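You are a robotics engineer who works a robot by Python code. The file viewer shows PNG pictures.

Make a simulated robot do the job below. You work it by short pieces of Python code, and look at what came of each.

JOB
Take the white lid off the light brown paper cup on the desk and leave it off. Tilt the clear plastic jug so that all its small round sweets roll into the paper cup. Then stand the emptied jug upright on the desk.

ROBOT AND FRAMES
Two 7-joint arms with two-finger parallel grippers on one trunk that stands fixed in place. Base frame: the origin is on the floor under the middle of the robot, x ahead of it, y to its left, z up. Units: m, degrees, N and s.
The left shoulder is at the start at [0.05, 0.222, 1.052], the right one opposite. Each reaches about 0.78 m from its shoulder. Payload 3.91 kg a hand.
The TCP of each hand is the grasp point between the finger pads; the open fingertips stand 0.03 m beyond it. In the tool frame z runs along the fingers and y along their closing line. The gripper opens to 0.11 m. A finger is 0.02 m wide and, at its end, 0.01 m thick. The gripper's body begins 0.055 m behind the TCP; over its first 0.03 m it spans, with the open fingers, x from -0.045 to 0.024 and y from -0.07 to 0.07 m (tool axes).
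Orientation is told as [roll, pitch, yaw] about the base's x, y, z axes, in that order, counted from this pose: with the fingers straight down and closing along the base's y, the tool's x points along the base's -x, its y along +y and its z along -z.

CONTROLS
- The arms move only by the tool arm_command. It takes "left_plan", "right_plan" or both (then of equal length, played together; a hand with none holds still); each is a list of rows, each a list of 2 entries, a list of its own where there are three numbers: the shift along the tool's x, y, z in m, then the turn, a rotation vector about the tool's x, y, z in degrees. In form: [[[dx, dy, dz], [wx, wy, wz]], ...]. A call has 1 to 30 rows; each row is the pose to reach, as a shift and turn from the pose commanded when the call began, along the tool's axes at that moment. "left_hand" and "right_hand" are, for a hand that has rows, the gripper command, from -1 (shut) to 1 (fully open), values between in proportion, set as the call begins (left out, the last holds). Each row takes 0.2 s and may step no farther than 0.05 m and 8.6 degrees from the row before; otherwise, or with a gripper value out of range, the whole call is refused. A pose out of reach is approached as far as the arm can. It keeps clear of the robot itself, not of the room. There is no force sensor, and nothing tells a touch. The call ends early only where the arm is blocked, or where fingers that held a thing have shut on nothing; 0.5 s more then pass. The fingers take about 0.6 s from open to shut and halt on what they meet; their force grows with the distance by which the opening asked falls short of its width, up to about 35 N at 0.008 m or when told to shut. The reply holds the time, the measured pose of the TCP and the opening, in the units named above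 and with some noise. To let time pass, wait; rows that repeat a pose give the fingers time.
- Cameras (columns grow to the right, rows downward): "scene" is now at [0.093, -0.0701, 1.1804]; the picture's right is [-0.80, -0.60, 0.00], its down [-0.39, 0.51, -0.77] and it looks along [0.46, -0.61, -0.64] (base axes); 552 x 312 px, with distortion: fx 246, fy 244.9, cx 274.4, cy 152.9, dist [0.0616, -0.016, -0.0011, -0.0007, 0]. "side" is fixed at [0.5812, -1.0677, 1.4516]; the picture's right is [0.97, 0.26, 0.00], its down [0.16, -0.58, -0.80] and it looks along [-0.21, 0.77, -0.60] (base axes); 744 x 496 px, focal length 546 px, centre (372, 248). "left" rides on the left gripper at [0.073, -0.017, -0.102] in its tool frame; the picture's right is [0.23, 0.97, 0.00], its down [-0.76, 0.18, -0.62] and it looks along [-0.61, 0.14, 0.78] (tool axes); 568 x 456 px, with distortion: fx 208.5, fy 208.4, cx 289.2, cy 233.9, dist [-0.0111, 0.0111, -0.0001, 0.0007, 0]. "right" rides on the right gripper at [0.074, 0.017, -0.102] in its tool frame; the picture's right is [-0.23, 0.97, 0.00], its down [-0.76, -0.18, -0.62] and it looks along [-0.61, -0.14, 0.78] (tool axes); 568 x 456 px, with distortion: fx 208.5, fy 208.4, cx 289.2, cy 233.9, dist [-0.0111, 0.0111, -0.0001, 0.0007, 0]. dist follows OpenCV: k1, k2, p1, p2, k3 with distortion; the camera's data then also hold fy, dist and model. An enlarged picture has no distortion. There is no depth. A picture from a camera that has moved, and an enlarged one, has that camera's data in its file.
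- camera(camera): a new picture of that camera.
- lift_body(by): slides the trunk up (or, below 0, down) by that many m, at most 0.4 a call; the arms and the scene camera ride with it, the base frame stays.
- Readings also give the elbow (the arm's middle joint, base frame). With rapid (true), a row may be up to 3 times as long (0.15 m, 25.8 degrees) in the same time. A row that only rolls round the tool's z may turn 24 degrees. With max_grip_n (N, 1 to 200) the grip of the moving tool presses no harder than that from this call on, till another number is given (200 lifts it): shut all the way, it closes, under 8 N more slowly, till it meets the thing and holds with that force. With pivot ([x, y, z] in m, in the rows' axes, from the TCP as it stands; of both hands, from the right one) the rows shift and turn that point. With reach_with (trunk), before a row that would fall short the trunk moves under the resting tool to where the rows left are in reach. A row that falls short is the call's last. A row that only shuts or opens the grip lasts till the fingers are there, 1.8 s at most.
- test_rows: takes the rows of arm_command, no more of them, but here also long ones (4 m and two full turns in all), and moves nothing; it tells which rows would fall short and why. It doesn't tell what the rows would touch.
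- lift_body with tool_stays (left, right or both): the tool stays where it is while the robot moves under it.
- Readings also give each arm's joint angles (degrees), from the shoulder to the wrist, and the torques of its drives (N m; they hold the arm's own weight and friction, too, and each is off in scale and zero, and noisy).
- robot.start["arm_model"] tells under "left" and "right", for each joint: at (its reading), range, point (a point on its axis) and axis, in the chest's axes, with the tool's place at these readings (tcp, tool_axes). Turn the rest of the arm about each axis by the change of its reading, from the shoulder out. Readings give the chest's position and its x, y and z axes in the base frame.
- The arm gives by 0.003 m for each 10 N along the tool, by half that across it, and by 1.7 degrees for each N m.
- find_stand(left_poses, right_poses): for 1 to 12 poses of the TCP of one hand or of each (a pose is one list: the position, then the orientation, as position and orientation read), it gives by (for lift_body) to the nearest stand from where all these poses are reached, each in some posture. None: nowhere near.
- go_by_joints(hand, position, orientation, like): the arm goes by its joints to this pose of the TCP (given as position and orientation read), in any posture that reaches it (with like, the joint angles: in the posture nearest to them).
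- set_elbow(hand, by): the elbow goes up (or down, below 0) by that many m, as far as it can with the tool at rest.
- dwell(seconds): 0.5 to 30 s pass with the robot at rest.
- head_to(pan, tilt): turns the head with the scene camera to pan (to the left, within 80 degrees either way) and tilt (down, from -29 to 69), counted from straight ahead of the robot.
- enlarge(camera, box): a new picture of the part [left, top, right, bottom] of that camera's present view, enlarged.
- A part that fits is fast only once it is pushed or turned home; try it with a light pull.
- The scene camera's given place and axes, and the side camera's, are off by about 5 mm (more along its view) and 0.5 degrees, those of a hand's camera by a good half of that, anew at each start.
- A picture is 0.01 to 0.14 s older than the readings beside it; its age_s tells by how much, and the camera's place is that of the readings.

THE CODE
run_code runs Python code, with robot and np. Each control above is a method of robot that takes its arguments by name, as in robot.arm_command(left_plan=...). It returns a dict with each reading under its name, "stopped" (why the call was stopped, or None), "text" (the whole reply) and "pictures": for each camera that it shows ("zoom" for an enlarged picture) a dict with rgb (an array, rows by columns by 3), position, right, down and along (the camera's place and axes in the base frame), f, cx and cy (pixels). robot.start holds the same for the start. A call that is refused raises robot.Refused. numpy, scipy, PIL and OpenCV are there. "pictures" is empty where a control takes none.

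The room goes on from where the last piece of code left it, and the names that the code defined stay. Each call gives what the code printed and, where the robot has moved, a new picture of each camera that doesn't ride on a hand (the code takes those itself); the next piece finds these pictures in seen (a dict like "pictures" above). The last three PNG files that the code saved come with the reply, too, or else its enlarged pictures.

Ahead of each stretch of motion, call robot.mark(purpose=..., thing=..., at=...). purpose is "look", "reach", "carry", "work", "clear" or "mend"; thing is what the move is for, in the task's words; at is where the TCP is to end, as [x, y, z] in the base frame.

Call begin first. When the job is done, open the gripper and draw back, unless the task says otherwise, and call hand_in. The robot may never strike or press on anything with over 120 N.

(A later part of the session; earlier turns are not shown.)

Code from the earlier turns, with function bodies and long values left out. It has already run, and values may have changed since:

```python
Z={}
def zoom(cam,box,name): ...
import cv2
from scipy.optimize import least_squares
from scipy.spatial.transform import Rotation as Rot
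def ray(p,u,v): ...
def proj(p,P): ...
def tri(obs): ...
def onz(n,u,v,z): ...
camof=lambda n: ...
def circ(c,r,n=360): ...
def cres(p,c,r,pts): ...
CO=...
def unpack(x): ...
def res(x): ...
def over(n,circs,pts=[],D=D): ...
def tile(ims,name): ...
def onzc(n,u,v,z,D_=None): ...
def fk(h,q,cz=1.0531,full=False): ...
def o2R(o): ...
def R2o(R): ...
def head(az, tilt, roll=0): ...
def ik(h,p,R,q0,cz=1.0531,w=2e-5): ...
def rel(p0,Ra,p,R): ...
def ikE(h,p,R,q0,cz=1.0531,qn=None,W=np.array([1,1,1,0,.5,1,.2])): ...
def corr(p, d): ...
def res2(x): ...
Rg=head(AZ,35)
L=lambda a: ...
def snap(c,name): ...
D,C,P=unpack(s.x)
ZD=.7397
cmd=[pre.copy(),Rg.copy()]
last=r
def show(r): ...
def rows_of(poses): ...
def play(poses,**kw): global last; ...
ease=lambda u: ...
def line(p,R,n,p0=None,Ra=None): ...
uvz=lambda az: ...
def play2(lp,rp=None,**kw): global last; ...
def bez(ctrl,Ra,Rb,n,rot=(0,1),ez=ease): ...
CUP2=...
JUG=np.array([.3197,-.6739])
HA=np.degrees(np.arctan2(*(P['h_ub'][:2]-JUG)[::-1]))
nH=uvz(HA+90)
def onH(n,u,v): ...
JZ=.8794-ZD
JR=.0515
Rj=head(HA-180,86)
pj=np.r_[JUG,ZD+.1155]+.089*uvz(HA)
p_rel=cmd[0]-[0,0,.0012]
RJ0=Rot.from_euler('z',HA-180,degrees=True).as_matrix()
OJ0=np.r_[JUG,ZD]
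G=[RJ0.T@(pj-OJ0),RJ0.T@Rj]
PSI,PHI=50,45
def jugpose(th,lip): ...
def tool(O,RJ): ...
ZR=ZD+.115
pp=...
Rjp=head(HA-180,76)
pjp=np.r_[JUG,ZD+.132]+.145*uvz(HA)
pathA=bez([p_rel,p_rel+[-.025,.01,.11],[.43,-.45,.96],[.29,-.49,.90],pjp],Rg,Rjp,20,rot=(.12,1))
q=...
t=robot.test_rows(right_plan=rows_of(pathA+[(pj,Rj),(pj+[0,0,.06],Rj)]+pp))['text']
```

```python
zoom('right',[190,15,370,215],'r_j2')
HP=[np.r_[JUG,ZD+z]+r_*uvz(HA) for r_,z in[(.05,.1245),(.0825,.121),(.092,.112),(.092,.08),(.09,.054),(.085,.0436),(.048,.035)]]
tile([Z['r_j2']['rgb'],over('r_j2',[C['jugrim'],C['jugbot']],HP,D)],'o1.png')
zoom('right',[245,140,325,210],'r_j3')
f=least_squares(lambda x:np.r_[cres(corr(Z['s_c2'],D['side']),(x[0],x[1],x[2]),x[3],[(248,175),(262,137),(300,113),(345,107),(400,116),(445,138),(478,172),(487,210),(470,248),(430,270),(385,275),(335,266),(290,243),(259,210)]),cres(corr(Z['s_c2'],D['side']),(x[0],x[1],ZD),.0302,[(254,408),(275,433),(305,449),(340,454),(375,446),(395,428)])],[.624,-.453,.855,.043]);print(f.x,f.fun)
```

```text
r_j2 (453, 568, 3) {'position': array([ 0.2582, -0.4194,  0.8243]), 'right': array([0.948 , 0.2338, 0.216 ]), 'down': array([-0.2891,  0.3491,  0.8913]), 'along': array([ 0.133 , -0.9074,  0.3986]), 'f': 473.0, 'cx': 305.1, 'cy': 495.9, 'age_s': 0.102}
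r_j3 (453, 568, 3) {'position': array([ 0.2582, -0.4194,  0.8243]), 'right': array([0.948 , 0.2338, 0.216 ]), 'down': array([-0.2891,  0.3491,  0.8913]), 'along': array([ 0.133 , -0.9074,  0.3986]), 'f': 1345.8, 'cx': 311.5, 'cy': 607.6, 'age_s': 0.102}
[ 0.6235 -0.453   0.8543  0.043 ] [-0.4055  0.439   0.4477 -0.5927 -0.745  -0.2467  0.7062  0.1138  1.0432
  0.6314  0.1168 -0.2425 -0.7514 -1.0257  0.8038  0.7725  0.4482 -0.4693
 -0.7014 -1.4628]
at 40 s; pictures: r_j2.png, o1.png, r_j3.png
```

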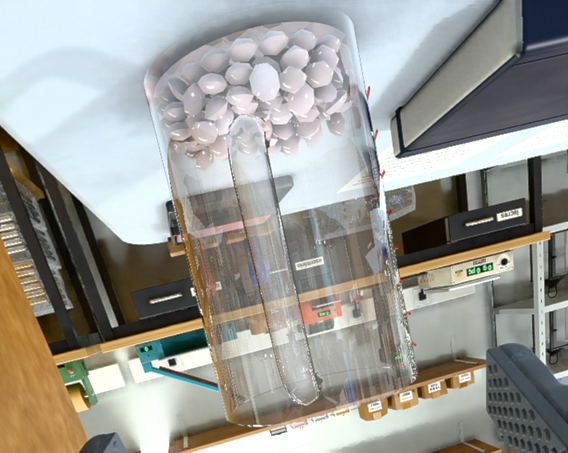

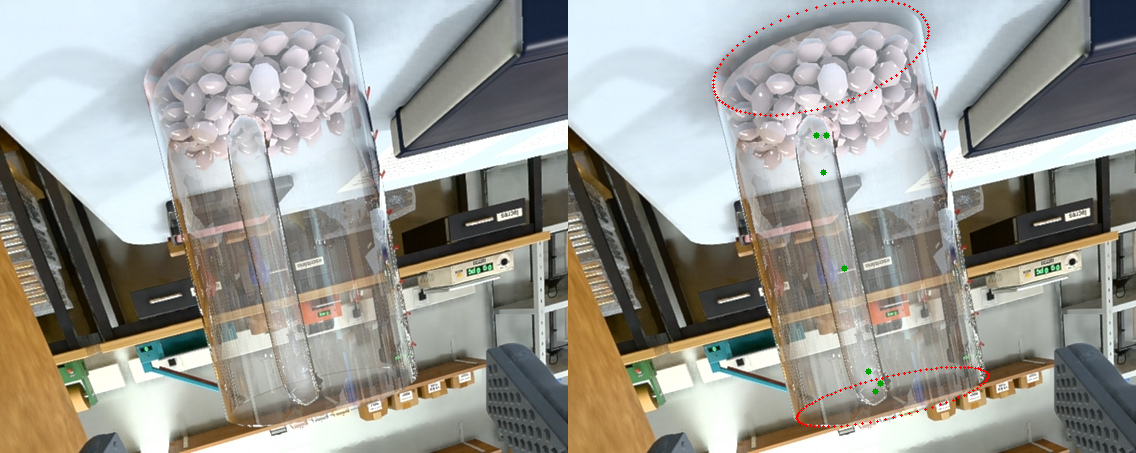

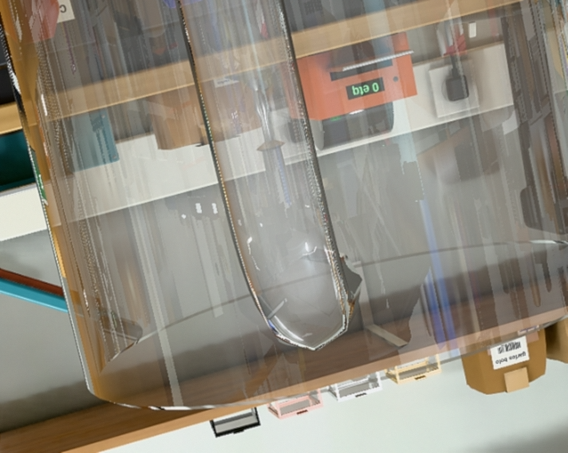

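```python
CUP2=f.x[:2].copy();ZR=f.x[2];RC=.043
def tric(obs):
    A=np.zeros((3,3));b=np.zeros(3);rs=[]
    for n,u,v in obs:
        o,d=ray(corr(Z[n],D[camof(n)]),u,v);M_=np.eye(3)-np.outer(d,d);A+=M_;b+=M_@o;rs.append((o,M_))
    X=np.linalg.solve(A,b);return X,[round(float(np.linalg.norm(M_@(X-o))),4) for o,M_ in rs]
for nm,ob in dict(ub=[('r_j3',305,300),('s_h',342,70)],ua=[('r_j3',325,290),('s_h',317,163)],lb=[('r_j2',247,138),('s_h',375,262)]).items():
    X,e=tric(ob);d=X-np.r_[JUG,ZD];print(nm,X,e,'r',d@uvz(HA),'lat',d@nH,'z',d[2])
g=least_squares(lambda x:np.r_[cres(corr(Z['r_j2'],D['right']),(x[0],x[1],x[2]),JR,[(232,421),(260,428),(320,421),(380,400),(416,378),(360,371),(270,389)]),cres(corr(Z['s_jug'],D['side']),(x[0],x[1],x[2]),JR,CO['jugrim']['s_jug'])],[.32,-.674,.879]);print(g.x,g.fun)
```

```text
ub [ 0.2946 -0.5921  0.8582] [0.0006, 0.0006] r 0.08551369568477002 lat 0.0003663314057826745 z 0.11846028524441643
ua [ 0.3039 -0.6246  0.8639] [0.0001, 0.0001] r 0.05180992725342881 lat 0.0008503196759042479 z 0.12420793268340391
lb [ 0.2937 -0.5899  0.7846] [0.0003, 0.0003] r 0.08791248665118626 lat 0.000598520258595428 z 0.04491960478576651
[ 0.3198 -0.6741  0.8796] [ 1.1714 -1.6139 -2.2641  1.445   2.7914  1.8721 -1.9344 -0.0619  0.3006
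  0.7947  1.5812  0.2925 -1.4929 -0.2168  1.7719  0.4927  0.965   0.6562
 -0.7624 -1.0827]
at 40 s; pictures: none, as the robot has not moved
```

```python
pj=np.r_[JUG,ZD+.1155]+.0895*uvz(HA)+.0003*nH
robot.mark(purpose='reach',thing='clear plastic jug',at=L(pj))
play(line(pj,Rj,6),right_hand=-.3,max_grip_n=35)
zoom('side',[180,280,360,490],'s_j2')
zoom('right',[170,40,400,270],'r_j4')
d=np.array(last['right_position'])-np.r_[JUG,ZD];print(d@uvz(HA),d@nH,d[2])
if abs(d@nH)<.003:
    play([(pj,Rj)],right_hand=-1,max_grip_n=200)
    zoom('side',[180,280,360,490],'s_j3')
    zoom('right',[170,40,400,270],'r_j5')
```

```text
{'time': 41.6, 'stopped': None, 'right_position': [0.2942, -0.5873, 0.8549], 'right_orientation': [0.9, -85.8, -74.0], 'right_grip_width': 0.0387, 'right_joint angles': [38.4, 94.3, -82.7, 121.6, -8.2, -102.1, 131.0], 'right_joint torques': [5.38, 10.85, 2.64, 1.46, -0.62, -0.66, 0.01], 'right_elbow': [0.0499, -0.5182, 1.057], 'chest position': [-0.0005, 0.0003, 1.0518]}
err [ 0.0007  0.001  -0.0003] [ 0.21   -0.0052  0.0832]
s_j2 (496, 744, 3) {'position': array([ 0.5812, -1.0677,  1.4516]), 'right': array([0.966 , 0.2585, 0.    ]), 'down': array([ 0.1556, -0.5815, -0.7985]), 'along': array([-0.2064,  0.7713, -0.602 ]), 'f': 1290.1, 'cx': 612.9, 'cy': -75.6, 'age_s': 0.12}
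r_j4 (453, 568, 3) {'position': array([ 0.2797, -0.4793,  0.7896]), 'right': array([0.937 , 0.2657, 0.2267]), 'down': array([-0.3338,  0.4901,  0.8052]), 'along': array([ 0.1028, -0.8302,  0.5479]), 'f': 410.1, 'cx': 292.5, 'cy': 381.8, 'age_s': 0.102}
0.09027402029179528 -0.0006412958416633082 0.11519999999999997
{'time': 42.2, 'stopped': None, 'right_position': [0.294, -0.5872, 0.8551], 'right_orientation': [2.1, -85.7, -75.4], 'right_grip_width': 0.0115, 'right_joint angles': [38.4, 94.3, -82.7, 121.6, -8.2, -102.2, 131.1], 'right_joint torques': [4.92, 9.72, 2.28, 0.74, -0.72, -0.77, 0.01], 'right_elbow': [0.0499, -0.5182, 1.057], 'chest position': [-0.0005, 0.0003, 1.0518]}
err [ 0.0005  0.0011 -0.0001] [ 0.3299 -0.0651 -0.12  ]
s_j3 (496, 744, 3) {'position': array([ 0.5812, -1.0677,  1.4516]), 'right': array([0.966 , 0.2585, 0.    ]), 'down': array([ 0.1556, -0.5815, -0.7985]), 'along': array([-0.2064,  0.7713, -0.602 ]), 'f': 1290.1, 'cx': 612.9, 'cy': -75.6, 'age_s': 0.12}
r_j5 (453, 568, 3) {'position': array([ 0.2797, -0.4793,  0.7897]), 'right': array([0.9366, 0.2655, 0.2286]), 'down': array([-0.3352,  0.4901,  0.8046]), 'along': array([ 0.1016, -0.8303,  0.548 ]), 'f': 410.1, 'cx': 292.5, 'cy': 381.8, 'age_s': 0.102}
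at 42 s; pictures: scene, side, r_j4.png, s_j3.png, r_j5.png
```

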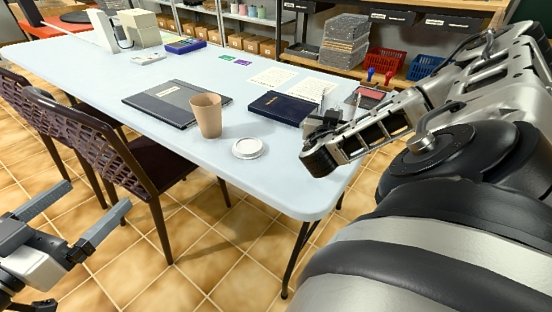

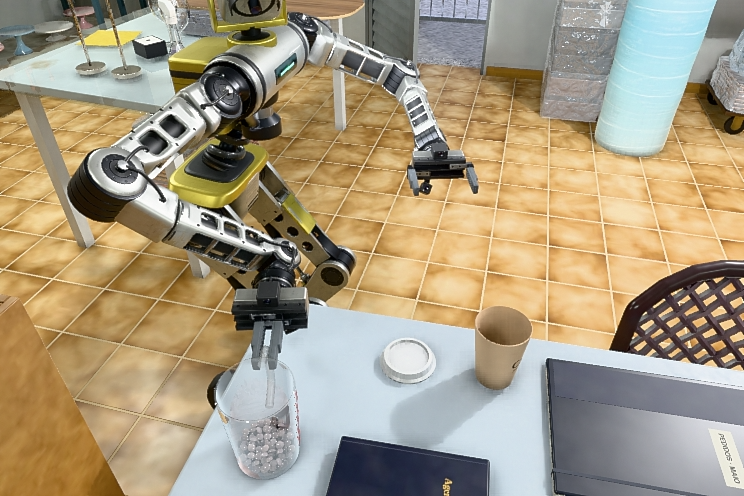

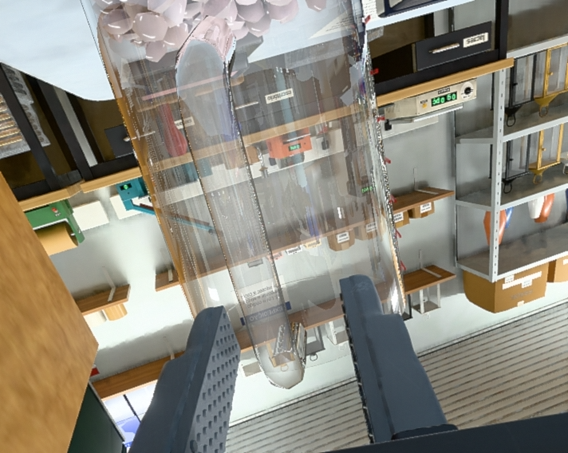

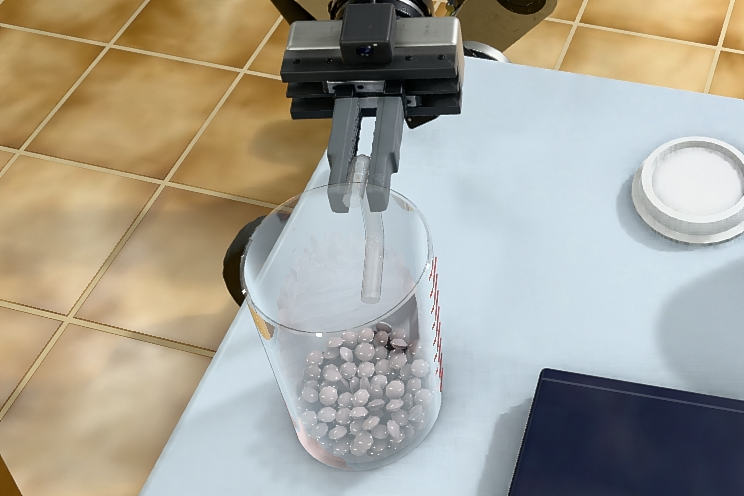

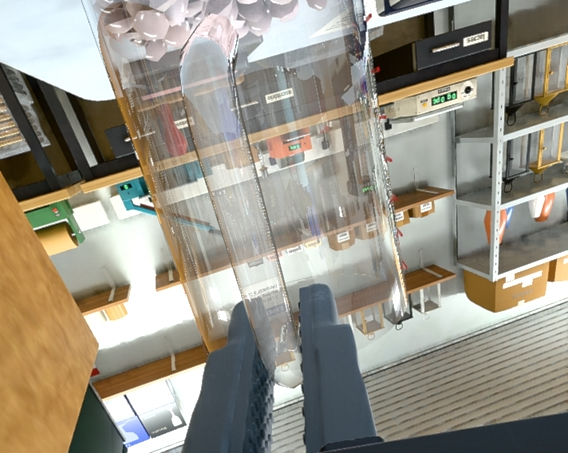

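```python
pjm=np.array(last['right_position']);Rjm=o2R(last['right_orientation'])
OJ0=np.r_[JUG+[.0008,0],ZD]
G=[RJ0.T@(pjm-OJ0),RJ0.T@Rjm]
snap('right','r_j6')
pu=pj+[.005,.004,.06]
robot.mark(purpose='carry',thing='clear plastic jug',at=L(pu))
play(bez([pj,pj+[0,0,.04],pu],Rj,Rj,6))
zoom('side',[180,280,360,490],'s_j4')
zoom('right',[170,40,400,270],'r_j7')
snap('right','r_j8')
tile([Z['r_j5']['rgb'],Z['r_j7']['rgb']],'o1.png');tile([Z['r_j6']['rgb'],Z['r_j8']['rgb']],'o2.png')
def jug_now():
    p=np.array(last['right_position']);R=o2R(last['right_orientation']);RJ=R@G[1].T;return p-RJ@G[0],RJ
def jugpts(O,RJ,n=72):return np.vstack([O+circ((0,0,JZ),JR,n)@RJ.T,O+circ((0,0,0),.0456,n)@RJ.T])
def overj(n,O,RJ):
    im=over(n,[(np.r_[CUP2,ZR],RC)],[],D)
    for u,v in proj(corr(Z[n],D[camof(n)]),jugpts(O,RJ)):
        if abs(u)<5e3 and abs(v)<5e3:cv2.circle(im,(int(round(u)),int(round(v))),1,(0,170,0),-1)
    return im
tile([overj('s_j4',*jug_now())],'o3.png')
```

```text
{'time': 43.8, 'stopped': None, 'right_position': [0.2979, -0.5844, 0.9139], 'right_orientation': [-1.3, -86.2, -71.9], 'right_grip_width': 0.0116, 'right_joint angles': [42.4, 100.9, -76.7, 128.1, -3.8, -101.4, 123.0], 'right_joint torques': [5.69, 10.54, 3.28, 0.47, -1.22, -0.92, -0.02], 'right_elbow': [0.0271, -0.5174, 1.0785], 'chest position': [-0.0004, 0.0001, 1.0518]}
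err [-0.0006 -0.0001 -0.0013] [-0.2173  0.0244 -0.0115]
s_j4 (496, 744, 3) {'position': array([ 0.5812, -1.0677,  1.4516]), 'right': array([0.966 , 0.2585, 0.    ]), 'down': array([ 0.1556, -0.5815, -0.7985]), 'along': array([-0.2064,  0.7713, -0.602 ]), 'f': 1290.1, 'cx': 612.9, 'cy': -75.6, 'age_s': 0.12}
r_j7 (453, 568, 3) {'position': array([ 0.2834, -0.4776,  0.8489]), 'right': array([0.937 , 0.2669, 0.2256]), 'down': array([-0.3341,  0.4946,  0.8023]), 'along': array([ 0.1026, -0.8271,  0.5527]), 'f': 410.1, 'cx': 292.5, 'cy': 381.8, 'age_s': 0.102}
at 44 s; pictures: scene, side, o1.png, o2.png, o3.png
```

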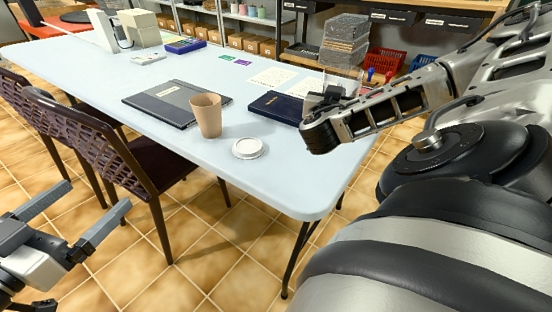

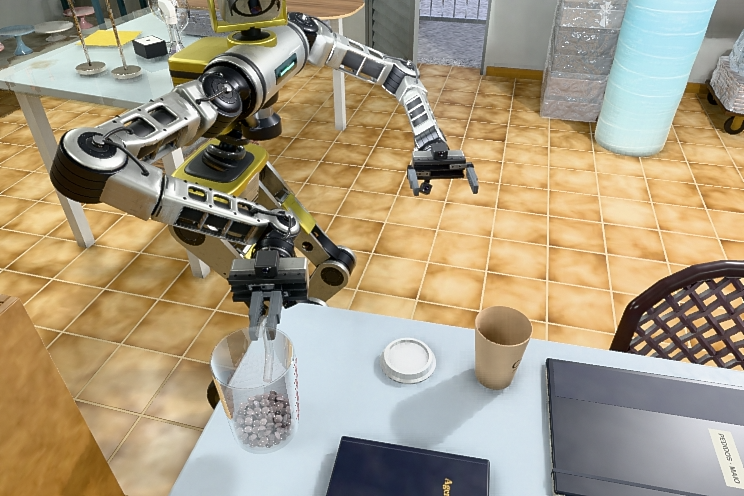

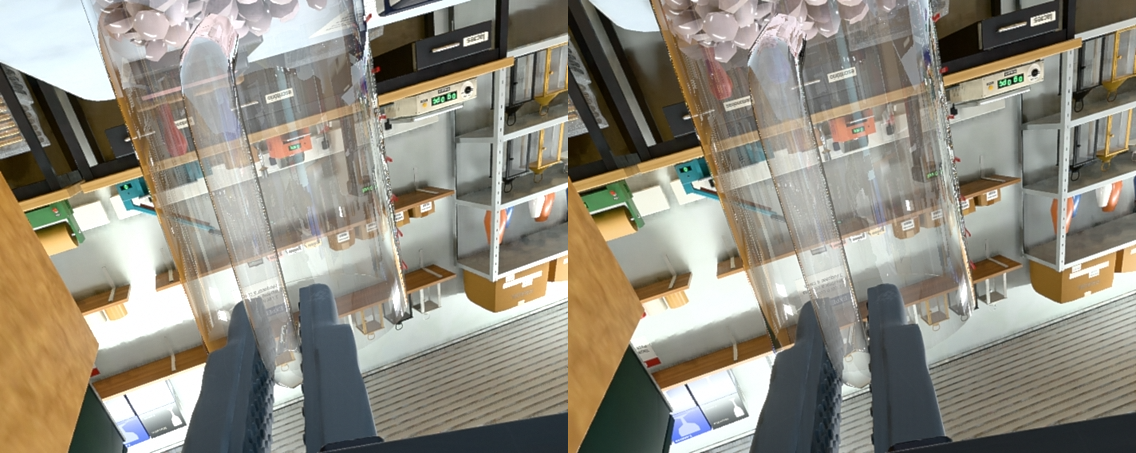

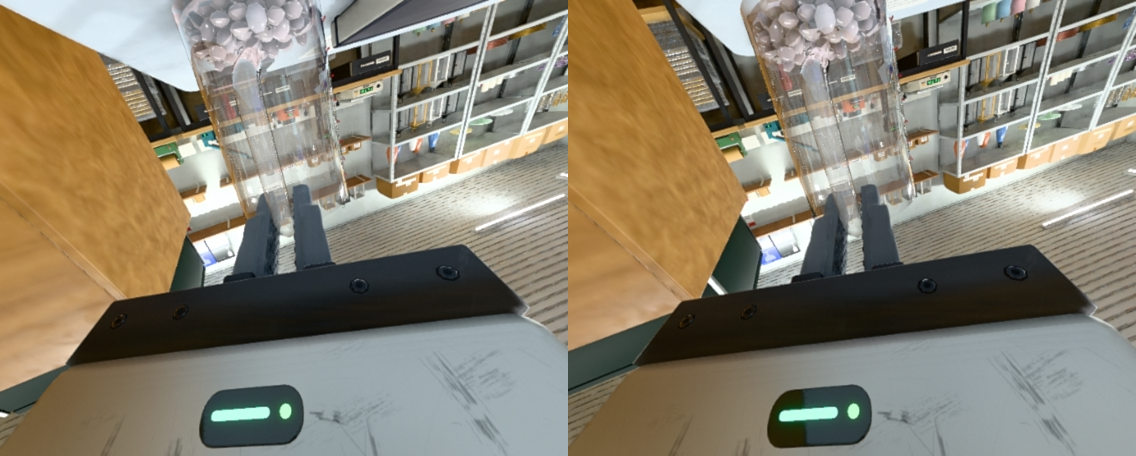

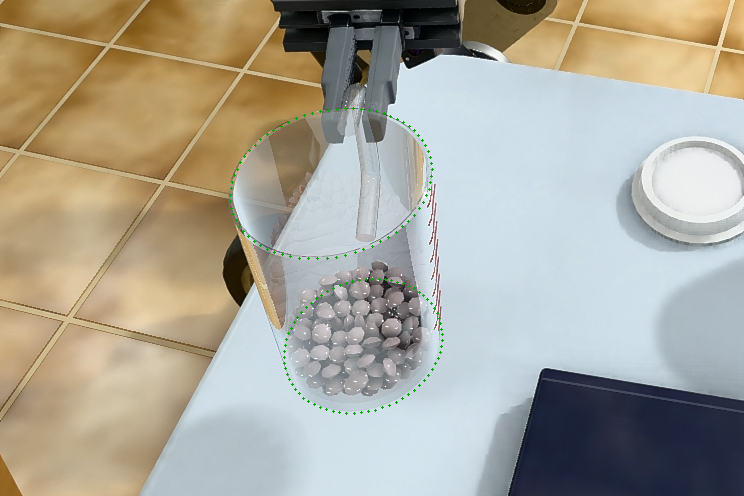

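```python
def clear(O,RJ):
    Q=(np.vstack([circ(np.r_[CUP2,ZR],RC,120),circ(np.r_[CUP2,ZR-.02],RC-.002,120)])-O)@RJ
    rr=np.hypot(Q[:,0],Q[:,1]);z=np.clip(Q[:,2],0,JZ);rw=.0456+(JR-.0456)*z/JZ
    return np.min(np.hypot(rr-rw,Q[:,2]-z))
LIPJ=JR*uvz(PHI)+[0,0,JZ]
TH=[62,75,85,92,100,110,120,135];DX=[-.021,-.018,-.016,-.016,-.016,-.016,-.016,-.016];DZ=[.024,.015,.009,.006,.002,-.002,-.004,-.004]
from scipy.interpolate import PchipInterpolator as PC
OFF=np.zeros(3)
def pourpose(th):return jugpose(th,np.r_[CUP2,ZR+float(PC(TH,DZ)(th))]+float(PC(TH,DX)(th))*uvz(PSI)+OFF)
for th in TH:print(th,round(clear(*pourpose(th)),4))
RJa=cmd[1]@G[1].T;Oa=cmd[0]-RJa@G[0];Ob,RJb=pourpose(62)
pb,Rb=tool(Ob,RJb)
pathB=bez([cmd[0],cmd[0]+[.05,.02,.05],pb+[-.04,-.025,.025],pb],cmd[1],Rb,24)
for p,R in pathB:
    RJ=R@G[1].T;O=p-RJ@G[0];J=jugpts(O,RJ)
    print(p,'tilt',np.degrees(np.arccos(RJ[2,2])).round(),'minz',J[:,2].min().round(3),'cup',clear(O,RJ).round(3),'cam',p+R@[.074,.017,-.102],'lip',O+RJ@LIPJ)
t=robot.test_rows(right_plan=rows_of(pathB+[tool(*pourpose(th)) for th in(80,95,110,125,135)]))['text'];print(t)
if t.startswith('every'):
    robot.mark(purpose='carry',thing='clear plastic jug',at=L(pb))
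    play(pathB)
    zoom('side',[380,250,570,430],'s_q1');zoom('scene',[170,60,290,150],'c_q1');zoom('left',[215,30,365,160],'l_q1')
    for i,n in enumerate(['s_q1','c_q1','l_q1']):tile([Z[n]['rgb'],overj(n,*jug_now())],'o%d.png'%(i+1))
```

```text
62 0.0122
75 0.0092
85 0.0078
92 0.0081
100 0.0078
110 0.0085
120 0.0104
135 0.0091
[ 0.2994 -0.584   0.9161] tilt 1.0 minz 0.801 cup 0.278 cam [ 0.2837 -0.4769  0.8493] lip [ 0.3724 -0.6942  0.9406]
[ 0.3019 -0.5829  0.9185] tilt 1.0 minz 0.802 cup 0.274 cam [ 0.2832 -0.4764  0.8517] lip [ 0.3773 -0.6918  0.9421]
[ 0.3061 -0.5812  0.9222] tilt 3.0 minz 0.804 cup 0.269 cam [ 0.2826 -0.4756  0.8554] lip [ 0.3851 -0.6878  0.9443]
[ 0.3119 -0.5789  0.9268] tilt 5.0 minz 0.807 cup 0.261 cam [ 0.2821 -0.4747  0.8603] lip [ 0.3956 -0.6822  0.9468]
[ 0.3193 -0.5759  0.9321] tilt 8.0 minz 0.81 cup 0.251 cam [ 0.2818 -0.4738  0.8662] lip [ 0.4085 -0.6751  0.9491]
[ 0.3281 -0.5722  0.9378] tilt 11.0 minz 0.813 cup 0.24 cam [ 0.2819 -0.473   0.873 ] lip [ 0.4232 -0.6663  0.9511]
[ 0.3381 -0.568   0.9435] tilt 14.0 minz 0.816 cup 0.226 cam [ 0.2825 -0.4725  0.8806] lip [ 0.4394 -0.6561  0.9522]
[ 0.3494 -0.5632  0.9492] tilt 17.0 minz 0.819 cup 0.211 cam [ 0.2839 -0.4724  0.8889] lip [ 0.4565 -0.6444  0.9525]
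[ 0.3616 -0.558   0.9546] tilt 21.0 minz 0.821 cup 0.195 cam [ 0.2861 -0.4728  0.8979] lip [ 0.4741 -0.6316  0.9517]
[ 0.3745 -0.5524  0.9597] tilt 25.0 minz 0.823 cup 0.178 cam [ 0.2894 -0.4737  0.9074] lip [ 0.4916 -0.6177  0.9498]
[ 0.388  -0.5465  0.9643] tilt 29.0 minz 0.825 cup 0.16 cam [ 0.2937 -0.4752  0.9173] lip [ 0.5087 -0.6031  0.9469]
[ 0.4018 -0.5404  0.9684] tilt 33.0 minz 0.827 cup 0.142 cam [ 0.2993 -0.4772  0.9275] lip [ 0.5249 -0.5881  0.943 ]
[ 0.4157 -0.5342  0.9718] tilt 37.0 minz 0.828 cup 0.125 cam [ 0.3061 -0.4795  0.9377] lip [ 0.54   -0.5728  0.9381]
[ 0.4295 -0.5279  0.9746] tilt 41.0 minz 0.829 cup 0.108 cam [ 0.314  -0.482   0.9477] lip [ 0.5537 -0.5578  0.9326]
[ 0.443  -0.5217  0.9766] tilt 44.0 minz 0.829 cup 0.092 cam [ 0.3228 -0.4847  0.9573] lip [ 0.5659 -0.5432  0.9265]
[ 0.4559 -0.5156  0.9779] tilt 48.0 minz 0.829 cup 0.077 cam [ 0.3325 -0.4872  0.9661] lip [ 0.5765 -0.5293  0.92  ]
[ 0.468  -0.5097  0.9783] tilt 51.0 minz 0.829 cup 0.063 cam [ 0.3425 -0.4896  0.9739] lip [ 0.5855 -0.5164  0.9133]
[ 0.4791 -0.5043  0.978 ] tilt 54.0 minz 0.828 cup 0.051 cam [ 0.3525 -0.4917  0.9805] lip [ 0.5929 -0.5047  0.9064]
[ 0.4889 -0.4992  0.9769] tilt 56.0 minz 0.826 cup 0.041 cam [ 0.3621 -0.4934  0.9858] lip [ 0.5989 -0.4944  0.8997]
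[ 0.4972 -0.4948  0.9753] tilt 58.0 minz 0.824 cup 0.031 cam [ 0.3708 -0.4948  0.9896] lip [ 0.6034 -0.4856  0.8933]
[ 0.5038 -0.4912  0.9733] tilt 60.0 minz 0.822 cup 0.023 cam [ 0.3781 -0.4958  0.9921] lip [ 0.6066 -0.4786  0.8875]
[ 0.5085 -0.4885  0.9713] tilt 61.0 minz 0.82 cup 0.017 cam [ 0.3835 -0.4965  0.9935] lip [ 0.6086 -0.4734  0.8827]
[ 0.5113 -0.4867  0.9697] tilt 62.0 minz 0.819 cup 0.014 cam [ 0.387  -0.4969  0.9941] lip [ 0.6097 -0.4702  0.8795]
[ 0.5123 -0.4861  0.9692] tilt 62.0 minz 0.818 cup 0.012 cam [ 0.3881 -0.497   0.9942] lip [ 0.61   -0.4691  0.8783]
every row is in reach
{'time': 48.9, 'stopped': None, 'right_position': [0.5133, -0.4853, 0.9685], 'right_orientation': [-43.4, -25.1, 46.5], 'right_grip_width': 0.0116, 'right_joint angles': [48.8, 80.1, -35.8, 103.5, 55.4, -66.4, -13.8], 'right_joint torques': [12.31, 8.97, 4.78, 0.72, -0.72, 0.96, -0.08], 'right_elbow': [0.106, -0.5097, 1.0229], 'chest position': [0.001, 0.0002, 1.0517]}
err [ 0.001   0.0008 -0.0007] [0.1458 0.0602 0.0493]
s_q1 (496, 744, 3) {'position': array([ 0.5812, -1.0677,  1.4516]), 'right': array([0.966 , 0.2585, 0.    ]), 'down': array([ 0.1556, -0.5815, -0.7985]), 'along': array([-0.2064,  0.7713, -0.602 ]), 'f': 1505.2, 'cx': 88.2, 'cy': -5.5, 'age_s': 0.113}
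c_q1 (315, 552, 3) {'position': array([ 0.0932, -0.0703,  1.1803]), 'right': array([-0.7973, -0.6035,  0.    ]), 'down': array([-0.3859,  0.5098, -0.7689]), 'along': array([ 0.464 , -0.6131, -0.6394]), 'f': 863.5, 'cx': 429.8, 'cy': 324.3, 'age_s': 0.108}
l_q1 (453, 568, 3) {'position': array([0.4264, 0.0073, 0.7951]), 'right': array([ 0.9253,  0.3035, -0.2277]), 'down': array([-0.0243,  0.6464,  0.7627]), 'along': array([ 0.3787, -0.7001,  0.6054]), 'f': 726.5, 'cx': 281.4, 'cy': 710.9, 'age_s': 0.12}
at 49 s; pictures: scene, side, o1.png, o2.png, o3.png
```

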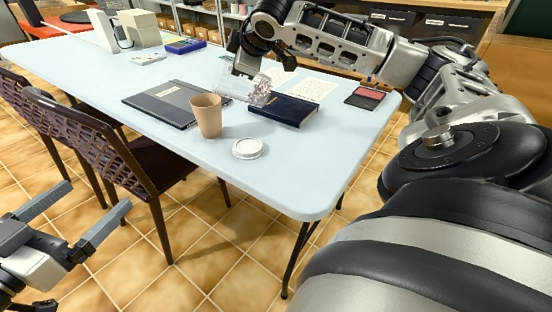

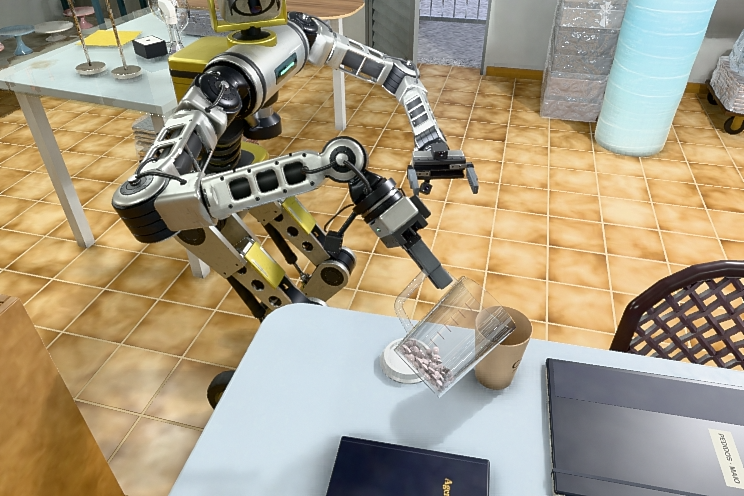

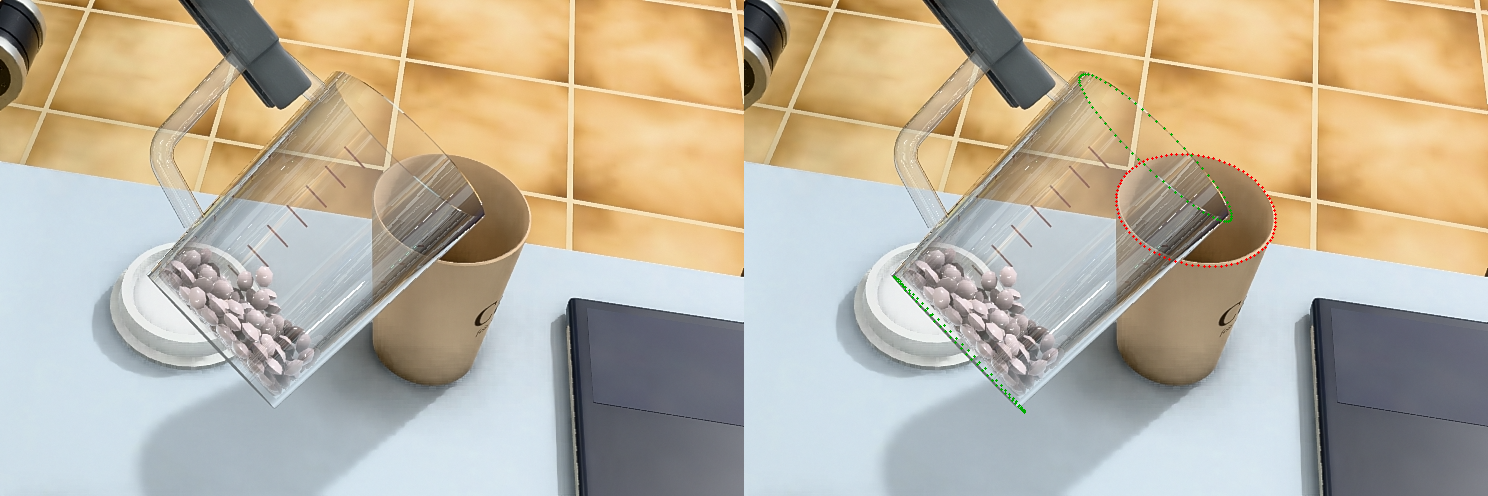

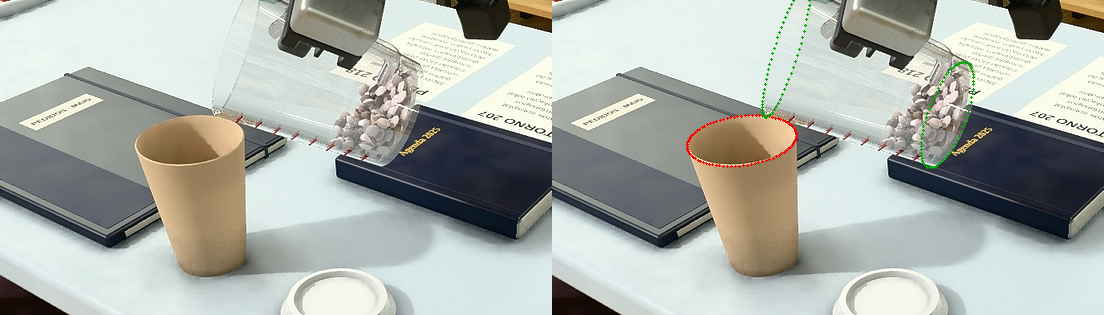

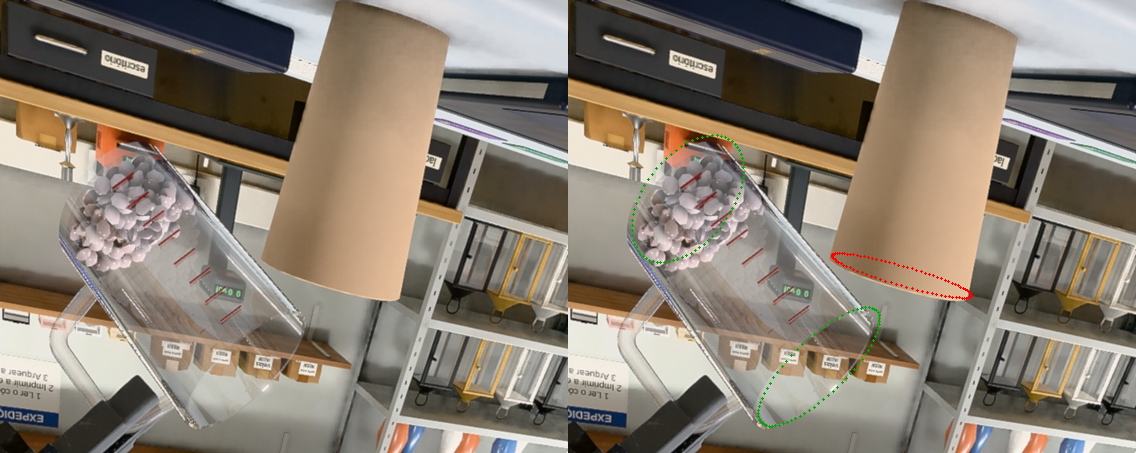

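```python
TH=[62,75,85,92,100,110,120,135,150];DX=[-.021,-.020,-.020,-.020,-.020,-.021,-.021,-.021,-.021];DZ=[.024,.014,.008,.005,.002,-.002,-.005,-.006,-.004]
DY=[0,-.0012,-.002,-.002,-.002,-.002,-.002,-.002,-.002]
def pourpose(th):return jugpose(th,np.r_[CUP2,ZR+float(PC(TH,DZ)(th))]+float(PC(TH,DX)(th))*uvz(PSI)+float(PC(TH,DY)(th))*uvz(PSI+90)+OFF)
for th in TH:print(th,round(clear(*pourpose(th)),4))
cur=62
def pour(th,n,ez=ease):
    global cur
    path=[tool(*pourpose(cur+(th-cur)*ez(u))) for u in np.linspace(0,1,n+1)[1:]]
    robot.mark(purpose='work',thing='sweets from the jug into the paper cup',at=L(path[-1][0]))
    play(path);cur=th
def look(ov=True):
    for c,b,n in[('side',[410,250,570,400],'s_q'),('scene',[175,55,275,140],'c_q'),('left',[225,60,355,170],'l_q')]:
        Z[n]=robot.enlarge(camera=c,box=b)['pictures']['zoom']
    if ov:
        for i,n in enumerate(['s_q','c_q','l_q']):tile([Z[n]['rgb'],overj(n,*jug_now())],'o%d.png'%(i+1))
    else:
        tile([Z['s_q']['rgb']],'o1.png');tile([Z['c_q']['rgb'],Z['l_q']['rgb'][::-1,::-1]],'o2.png')
pour(95,15);look()
```

```text
62 0.0122
75 0.0087
85 0.007
92 0.0068
100 0.0069
110 0.0065
120 0.0073
135 0.0057
150 0.0051
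{'time': 52.8, 'stopped': None, 'right_position': [0.5539, -0.4391, 0.9735], 'right_orientation': [-45.5, 7.9, 46.7], 'right_grip_width': 0.0116, 'right_joint angles': [69.6, 54.2, -50.3, 92.0, 31.6, -100.3, -32.9], 'right_joint torques': [17.92, 2.67, 3.65, 2.49, -1.0, 0.32, -0.11], 'right_elbow': [0.2253, -0.4547, 0.9995], 'chest position': [0.001, 0.0003, 1.0517]}
err [-0.0002  0.0003 -0.0022] [-0.01   -0.0277 -0.1115]
at 53 s; pictures: scene, side, o1.png, o2.png, o3.png
```

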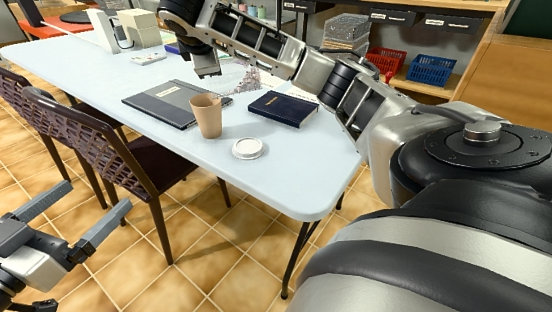

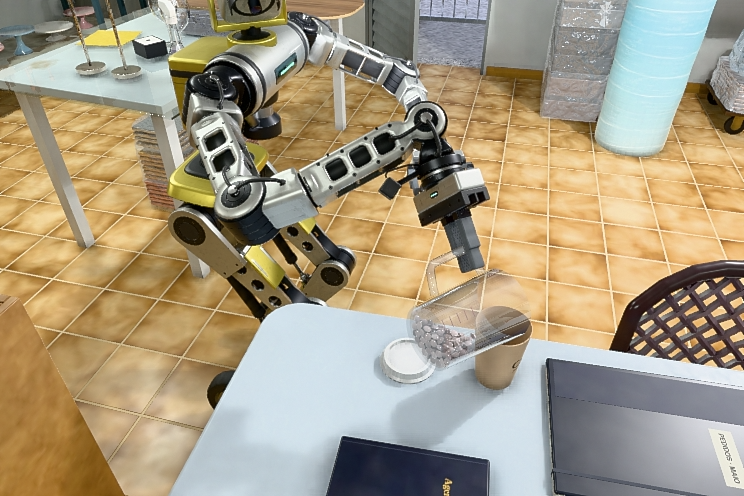

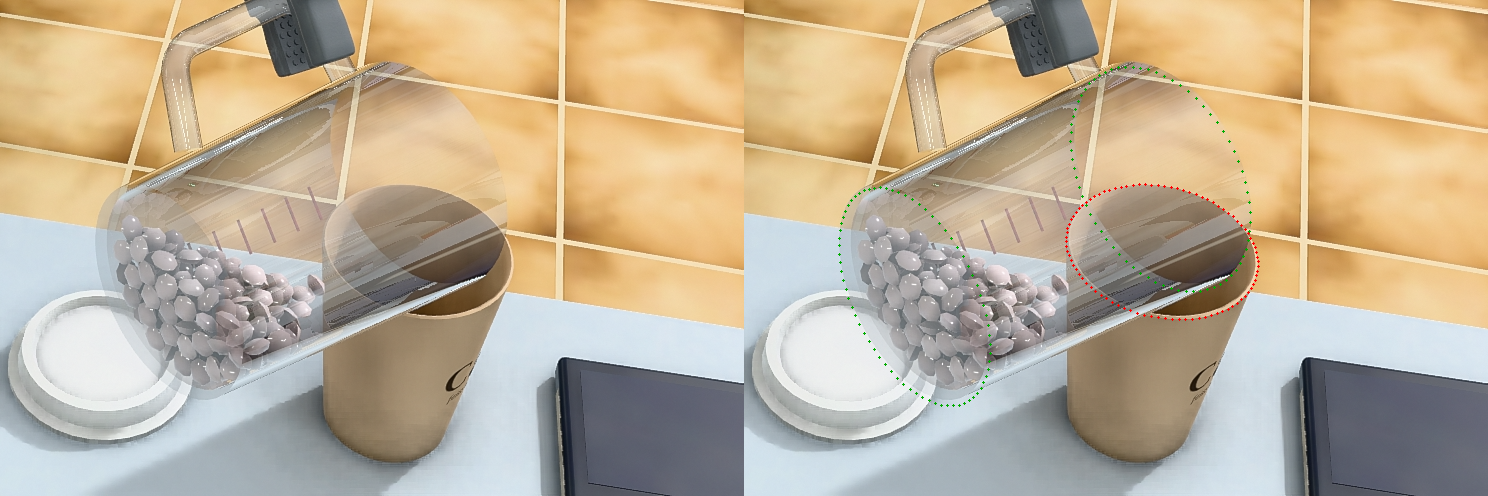

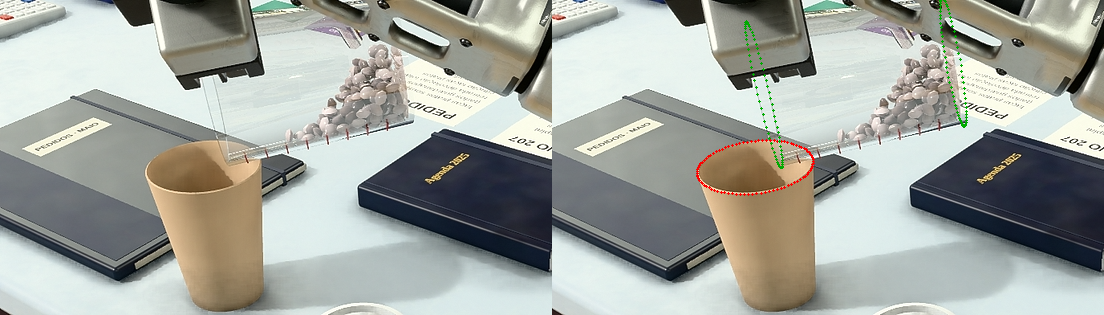

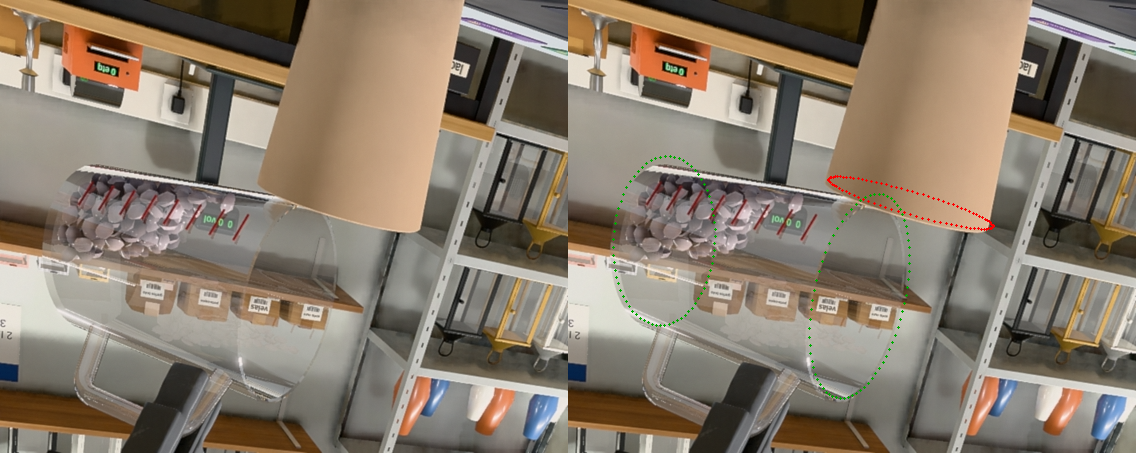

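```python
zoom('side',[462,262,542,352],'s_k');zoom('scene',[185,70,245,118],'c_k');zoom('left',[270,90,340,165],'l_k')
```

```text
s_k (496, 744, 3) {'position': array([ 0.5812, -1.0677,  1.4516]), 'right': array([0.966 , 0.2585, 0.    ]), 'down': array([ 0.1556, -0.5815, -0.7985]), 'along': array([-0.2064,  0.7713, -0.602 ]), 'f': 3010.3, 'cx': -344.4, 'cy': -77.2, 'age_s': 0.116}
c_k (315, 552, 3) {'position': array([ 0.0932, -0.0703,  1.1803]), 'right': array([-0.7973, -0.6035,  0.    ]), 'down': array([-0.3859,  0.5098, -0.7689]), 'along': array([ 0.464 , -0.6131, -0.6394]), 'f': 1618.1, 'cx': 662.5, 'cy': 542.8, 'age_s': 0.111}
l_k (453, 568, 3) {'position': array([0.4264, 0.0073, 0.7951]), 'right': array([ 0.9252,  0.3035, -0.2277]), 'down': array([-0.0243,  0.6463,  0.7627]), 'along': array([ 0.3787, -0.7001,  0.6054]), 'f': 1253.2, 'cx': 189.2, 'cy': 867.5, 'age_s': 0.124}
at 53 s; pictures: s_k.png, c_k.png, l_k.png
```

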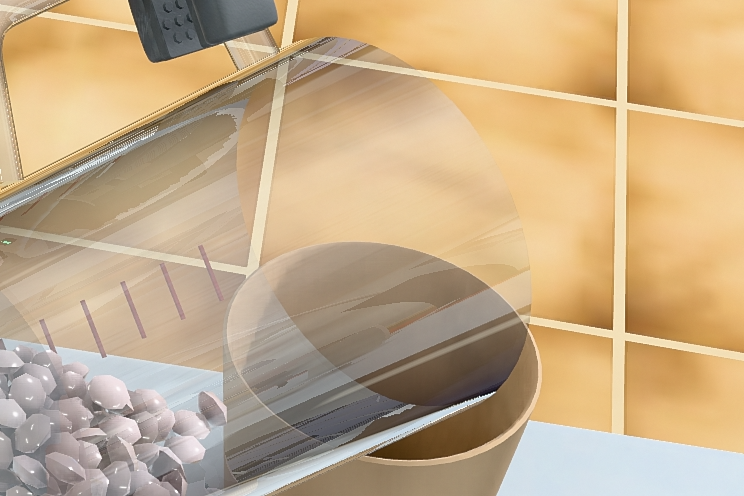

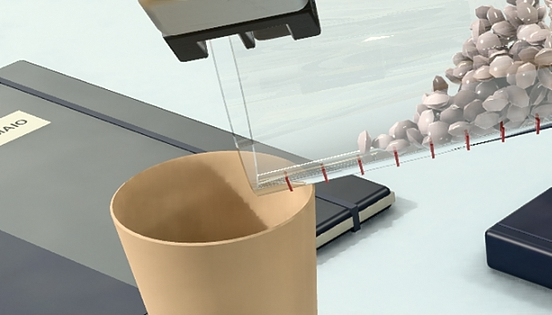

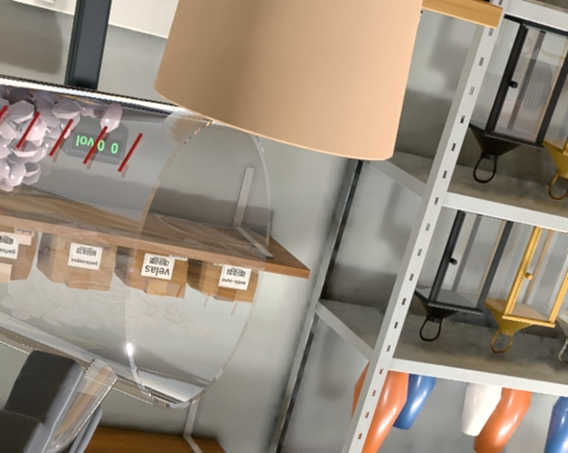

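```python
def cres3(p,X,pts):
    uv=proj(p,X);n=len(uv);out=[]
    for q in pts:
        i=np.argmin(np.linalg.norm(uv-q,axis=1));t=uv[(i+1)%n]-uv[i-1];t/=np.linalg.norm(t)
        e=np.array(q)-uv[i];out.append(t[0]*e[1]-t[1]*e[0])
    return np.array(out)
jo={'s_k':[(237,165),(245,108),(275,58),(325,37),(380,48),(430,82),(475,135),(510,205),(529,275),(528,335),(505,385),(440,408),(390,397),(340,366),(290,314),(255,250)],
'l_k':[(262,150),(271,200),(265,270),(247,325),(220,375),(175,406),(145,395),(129,345),(135,260),(150,205),(175,152),(210,122)],
'c_k':[(209,50),(222,105),(238,155),(232,45),(243,100),(253,155)]}
co={'s_k':[(223,335),(240,285),(285,252),(350,241),(420,253),(480,283),(525,325),(542,372),(525,425),(480,455),(420,466),(350,452),(285,421),(240,380)],
'l_k':[(156,87),(190,111),(250,133),(320,153),(385,159)],
'c_k':[(110,208),(130,179),(180,157),(240,150),(290,162),(315,187),(295,217),(240,238),(180,245),(130,233)]}
O,RJ=jug_now();X0=O+circ((0,0,JZ),JR,360)@RJ.T
def ff(x):
    r=[]
    for i,n in enumerate(jo):
        p=corr(Z[n],D[camof(n)]);sh=x[4+2*i:6+2*i]
        X=O+circ((0,0,JZ),x[3],360)@RJ.T+x[:3]
        r+=list(cres3(p,X,np.array(jo[n])+sh))+list(cres3(p,circ(np.r_[CUP2,ZR],RC),np.array(co[n])+sh))+list(sh/5)
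    return np.array(r)
g=least_squares(ff,np.r_[0,0,0,JR,np.zeros(6)],x_scale=[.001]*4+[1]*6,loss='soft_l1');print(g.x,np.abs(g.fun).mean())
X=O+circ((0,0,JZ),g.x[3],360)@RJ.T+g.x[:3];lip=X[np.argmin(X[:,2])]-np.r_[CUP2,ZR]
print('lip along',lip@uvz(PSI),'lat',lip@uvz(PSI+90),'z',lip[2],'clear',clear(O+g.x[:3],RJ))
```

```text
[ 0.0005  0.0015  0.0015  0.0505 -0.9779  0.4726  6.9407 -5.1723 -0.9798
  0.5987] 1.3915076758028342
lip along -0.018471897599344575 lat -0.0011063314416948438 z 0.004220873550435211 clear 0.006305699482257725
at 53 s; pictures: none, as the robot has not moved
```

```python
DY=[0,-.0012,-.002,-.002,-.0015,-.001,-.001,-.001,-.001]
trap=lambda u,a=.15:(u*u/(2*a) if u<a else (1-a)-(1-u)**2/(2*a) if u>1-a else u-a/2)/(1-a)
pour(105,20,trap);look(False)
```

```text
{'time': 57.0, 'stopped': None, 'right_position': [0.5679, -0.4239, 0.9729], 'right_orientation': [-46.1, 18.1, 46.6], 'right_grip_width': 0.0116, 'right_joint angles': [73.5, 47.8, -56.2, 86.4, 25.7, -105.3, -37.9], 'right_joint torques': [19.79, 2.14, 3.01, 2.32, -1.1, 0.13, -0.1], 'right_elbow': [0.2565, -0.4302, 1.0037], 'chest position': [0.001, 0.0003, 1.0517]}
err [ 0.0014 -0.0005  0.0005] [-0.1788  0.1082 -0.0707]
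at 58 s; pictures: scene, side, o1.png, o2.png
```

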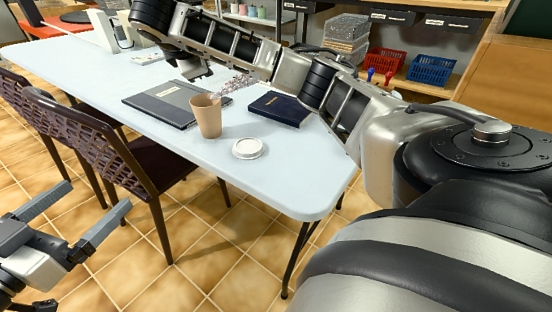

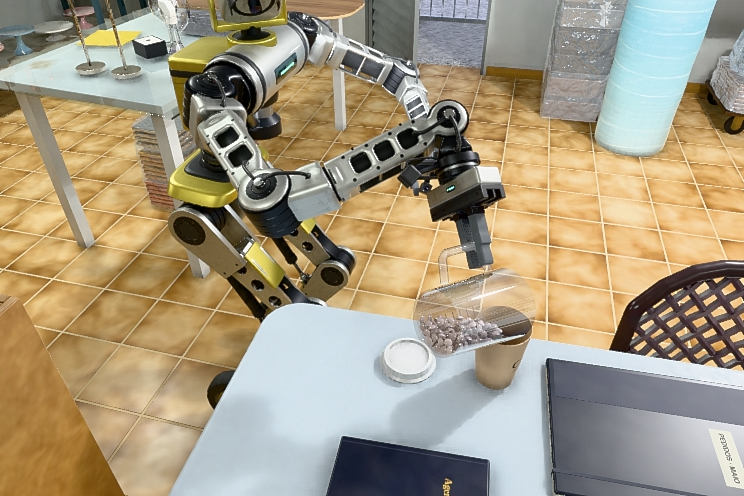

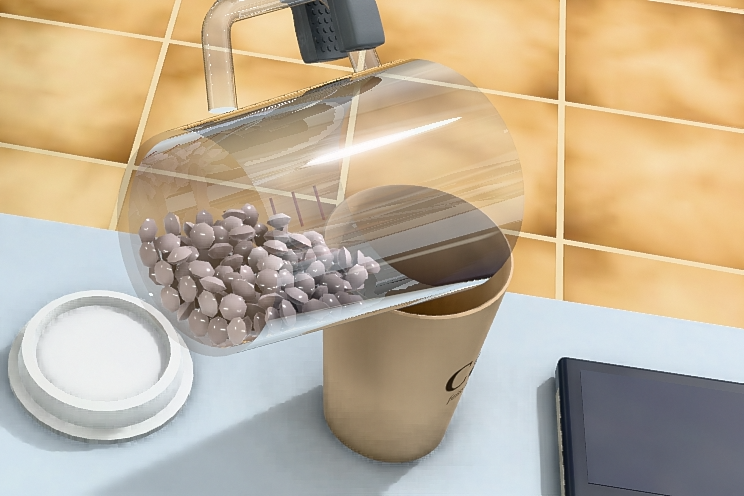

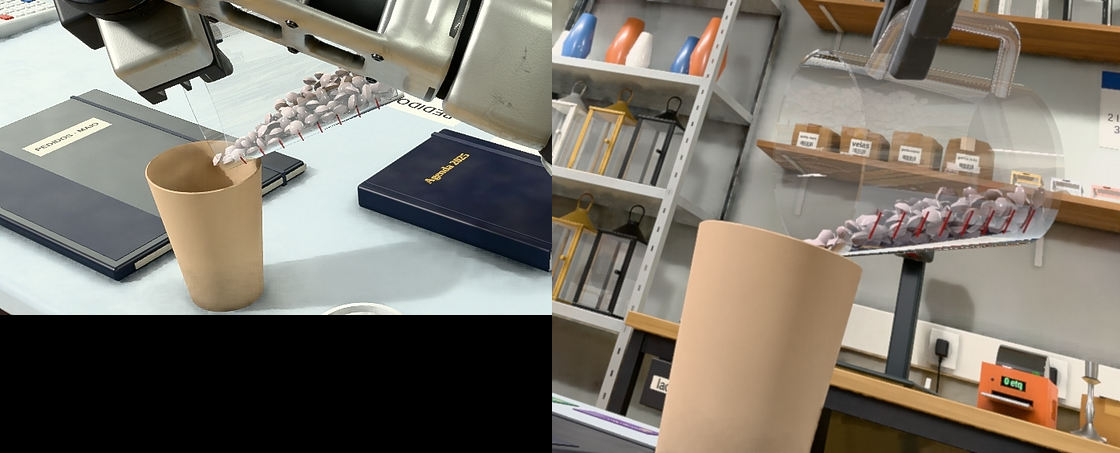

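```python
pour(112,28,trap);look(False)
```

```text
{'time': 64.0, 'stopped': None, 'right_position': [0.5751, -0.4123, 0.9666], 'right_orientation': [-46.5, 24.7, 46.3], 'right_grip_width': 0.0116, 'right_joint angles': [75.4, 43.5, -60.3, 82.1, 22.2, -107.8, -41.0], 'right_joint torques': [19.29, 1.3, 3.3, 2.07, -1.1, 0.22, -0.09], 'right_elbow': [0.2737, -0.4168, 1.0033], 'chest position': [0.0009, 0.0003, 1.0517]}
err [-0.0001  0.0004 -0.0015] [ 0.132  -0.1273 -0.2219]
at 64 s; pictures: scene, side, o1.png, o2.png
```

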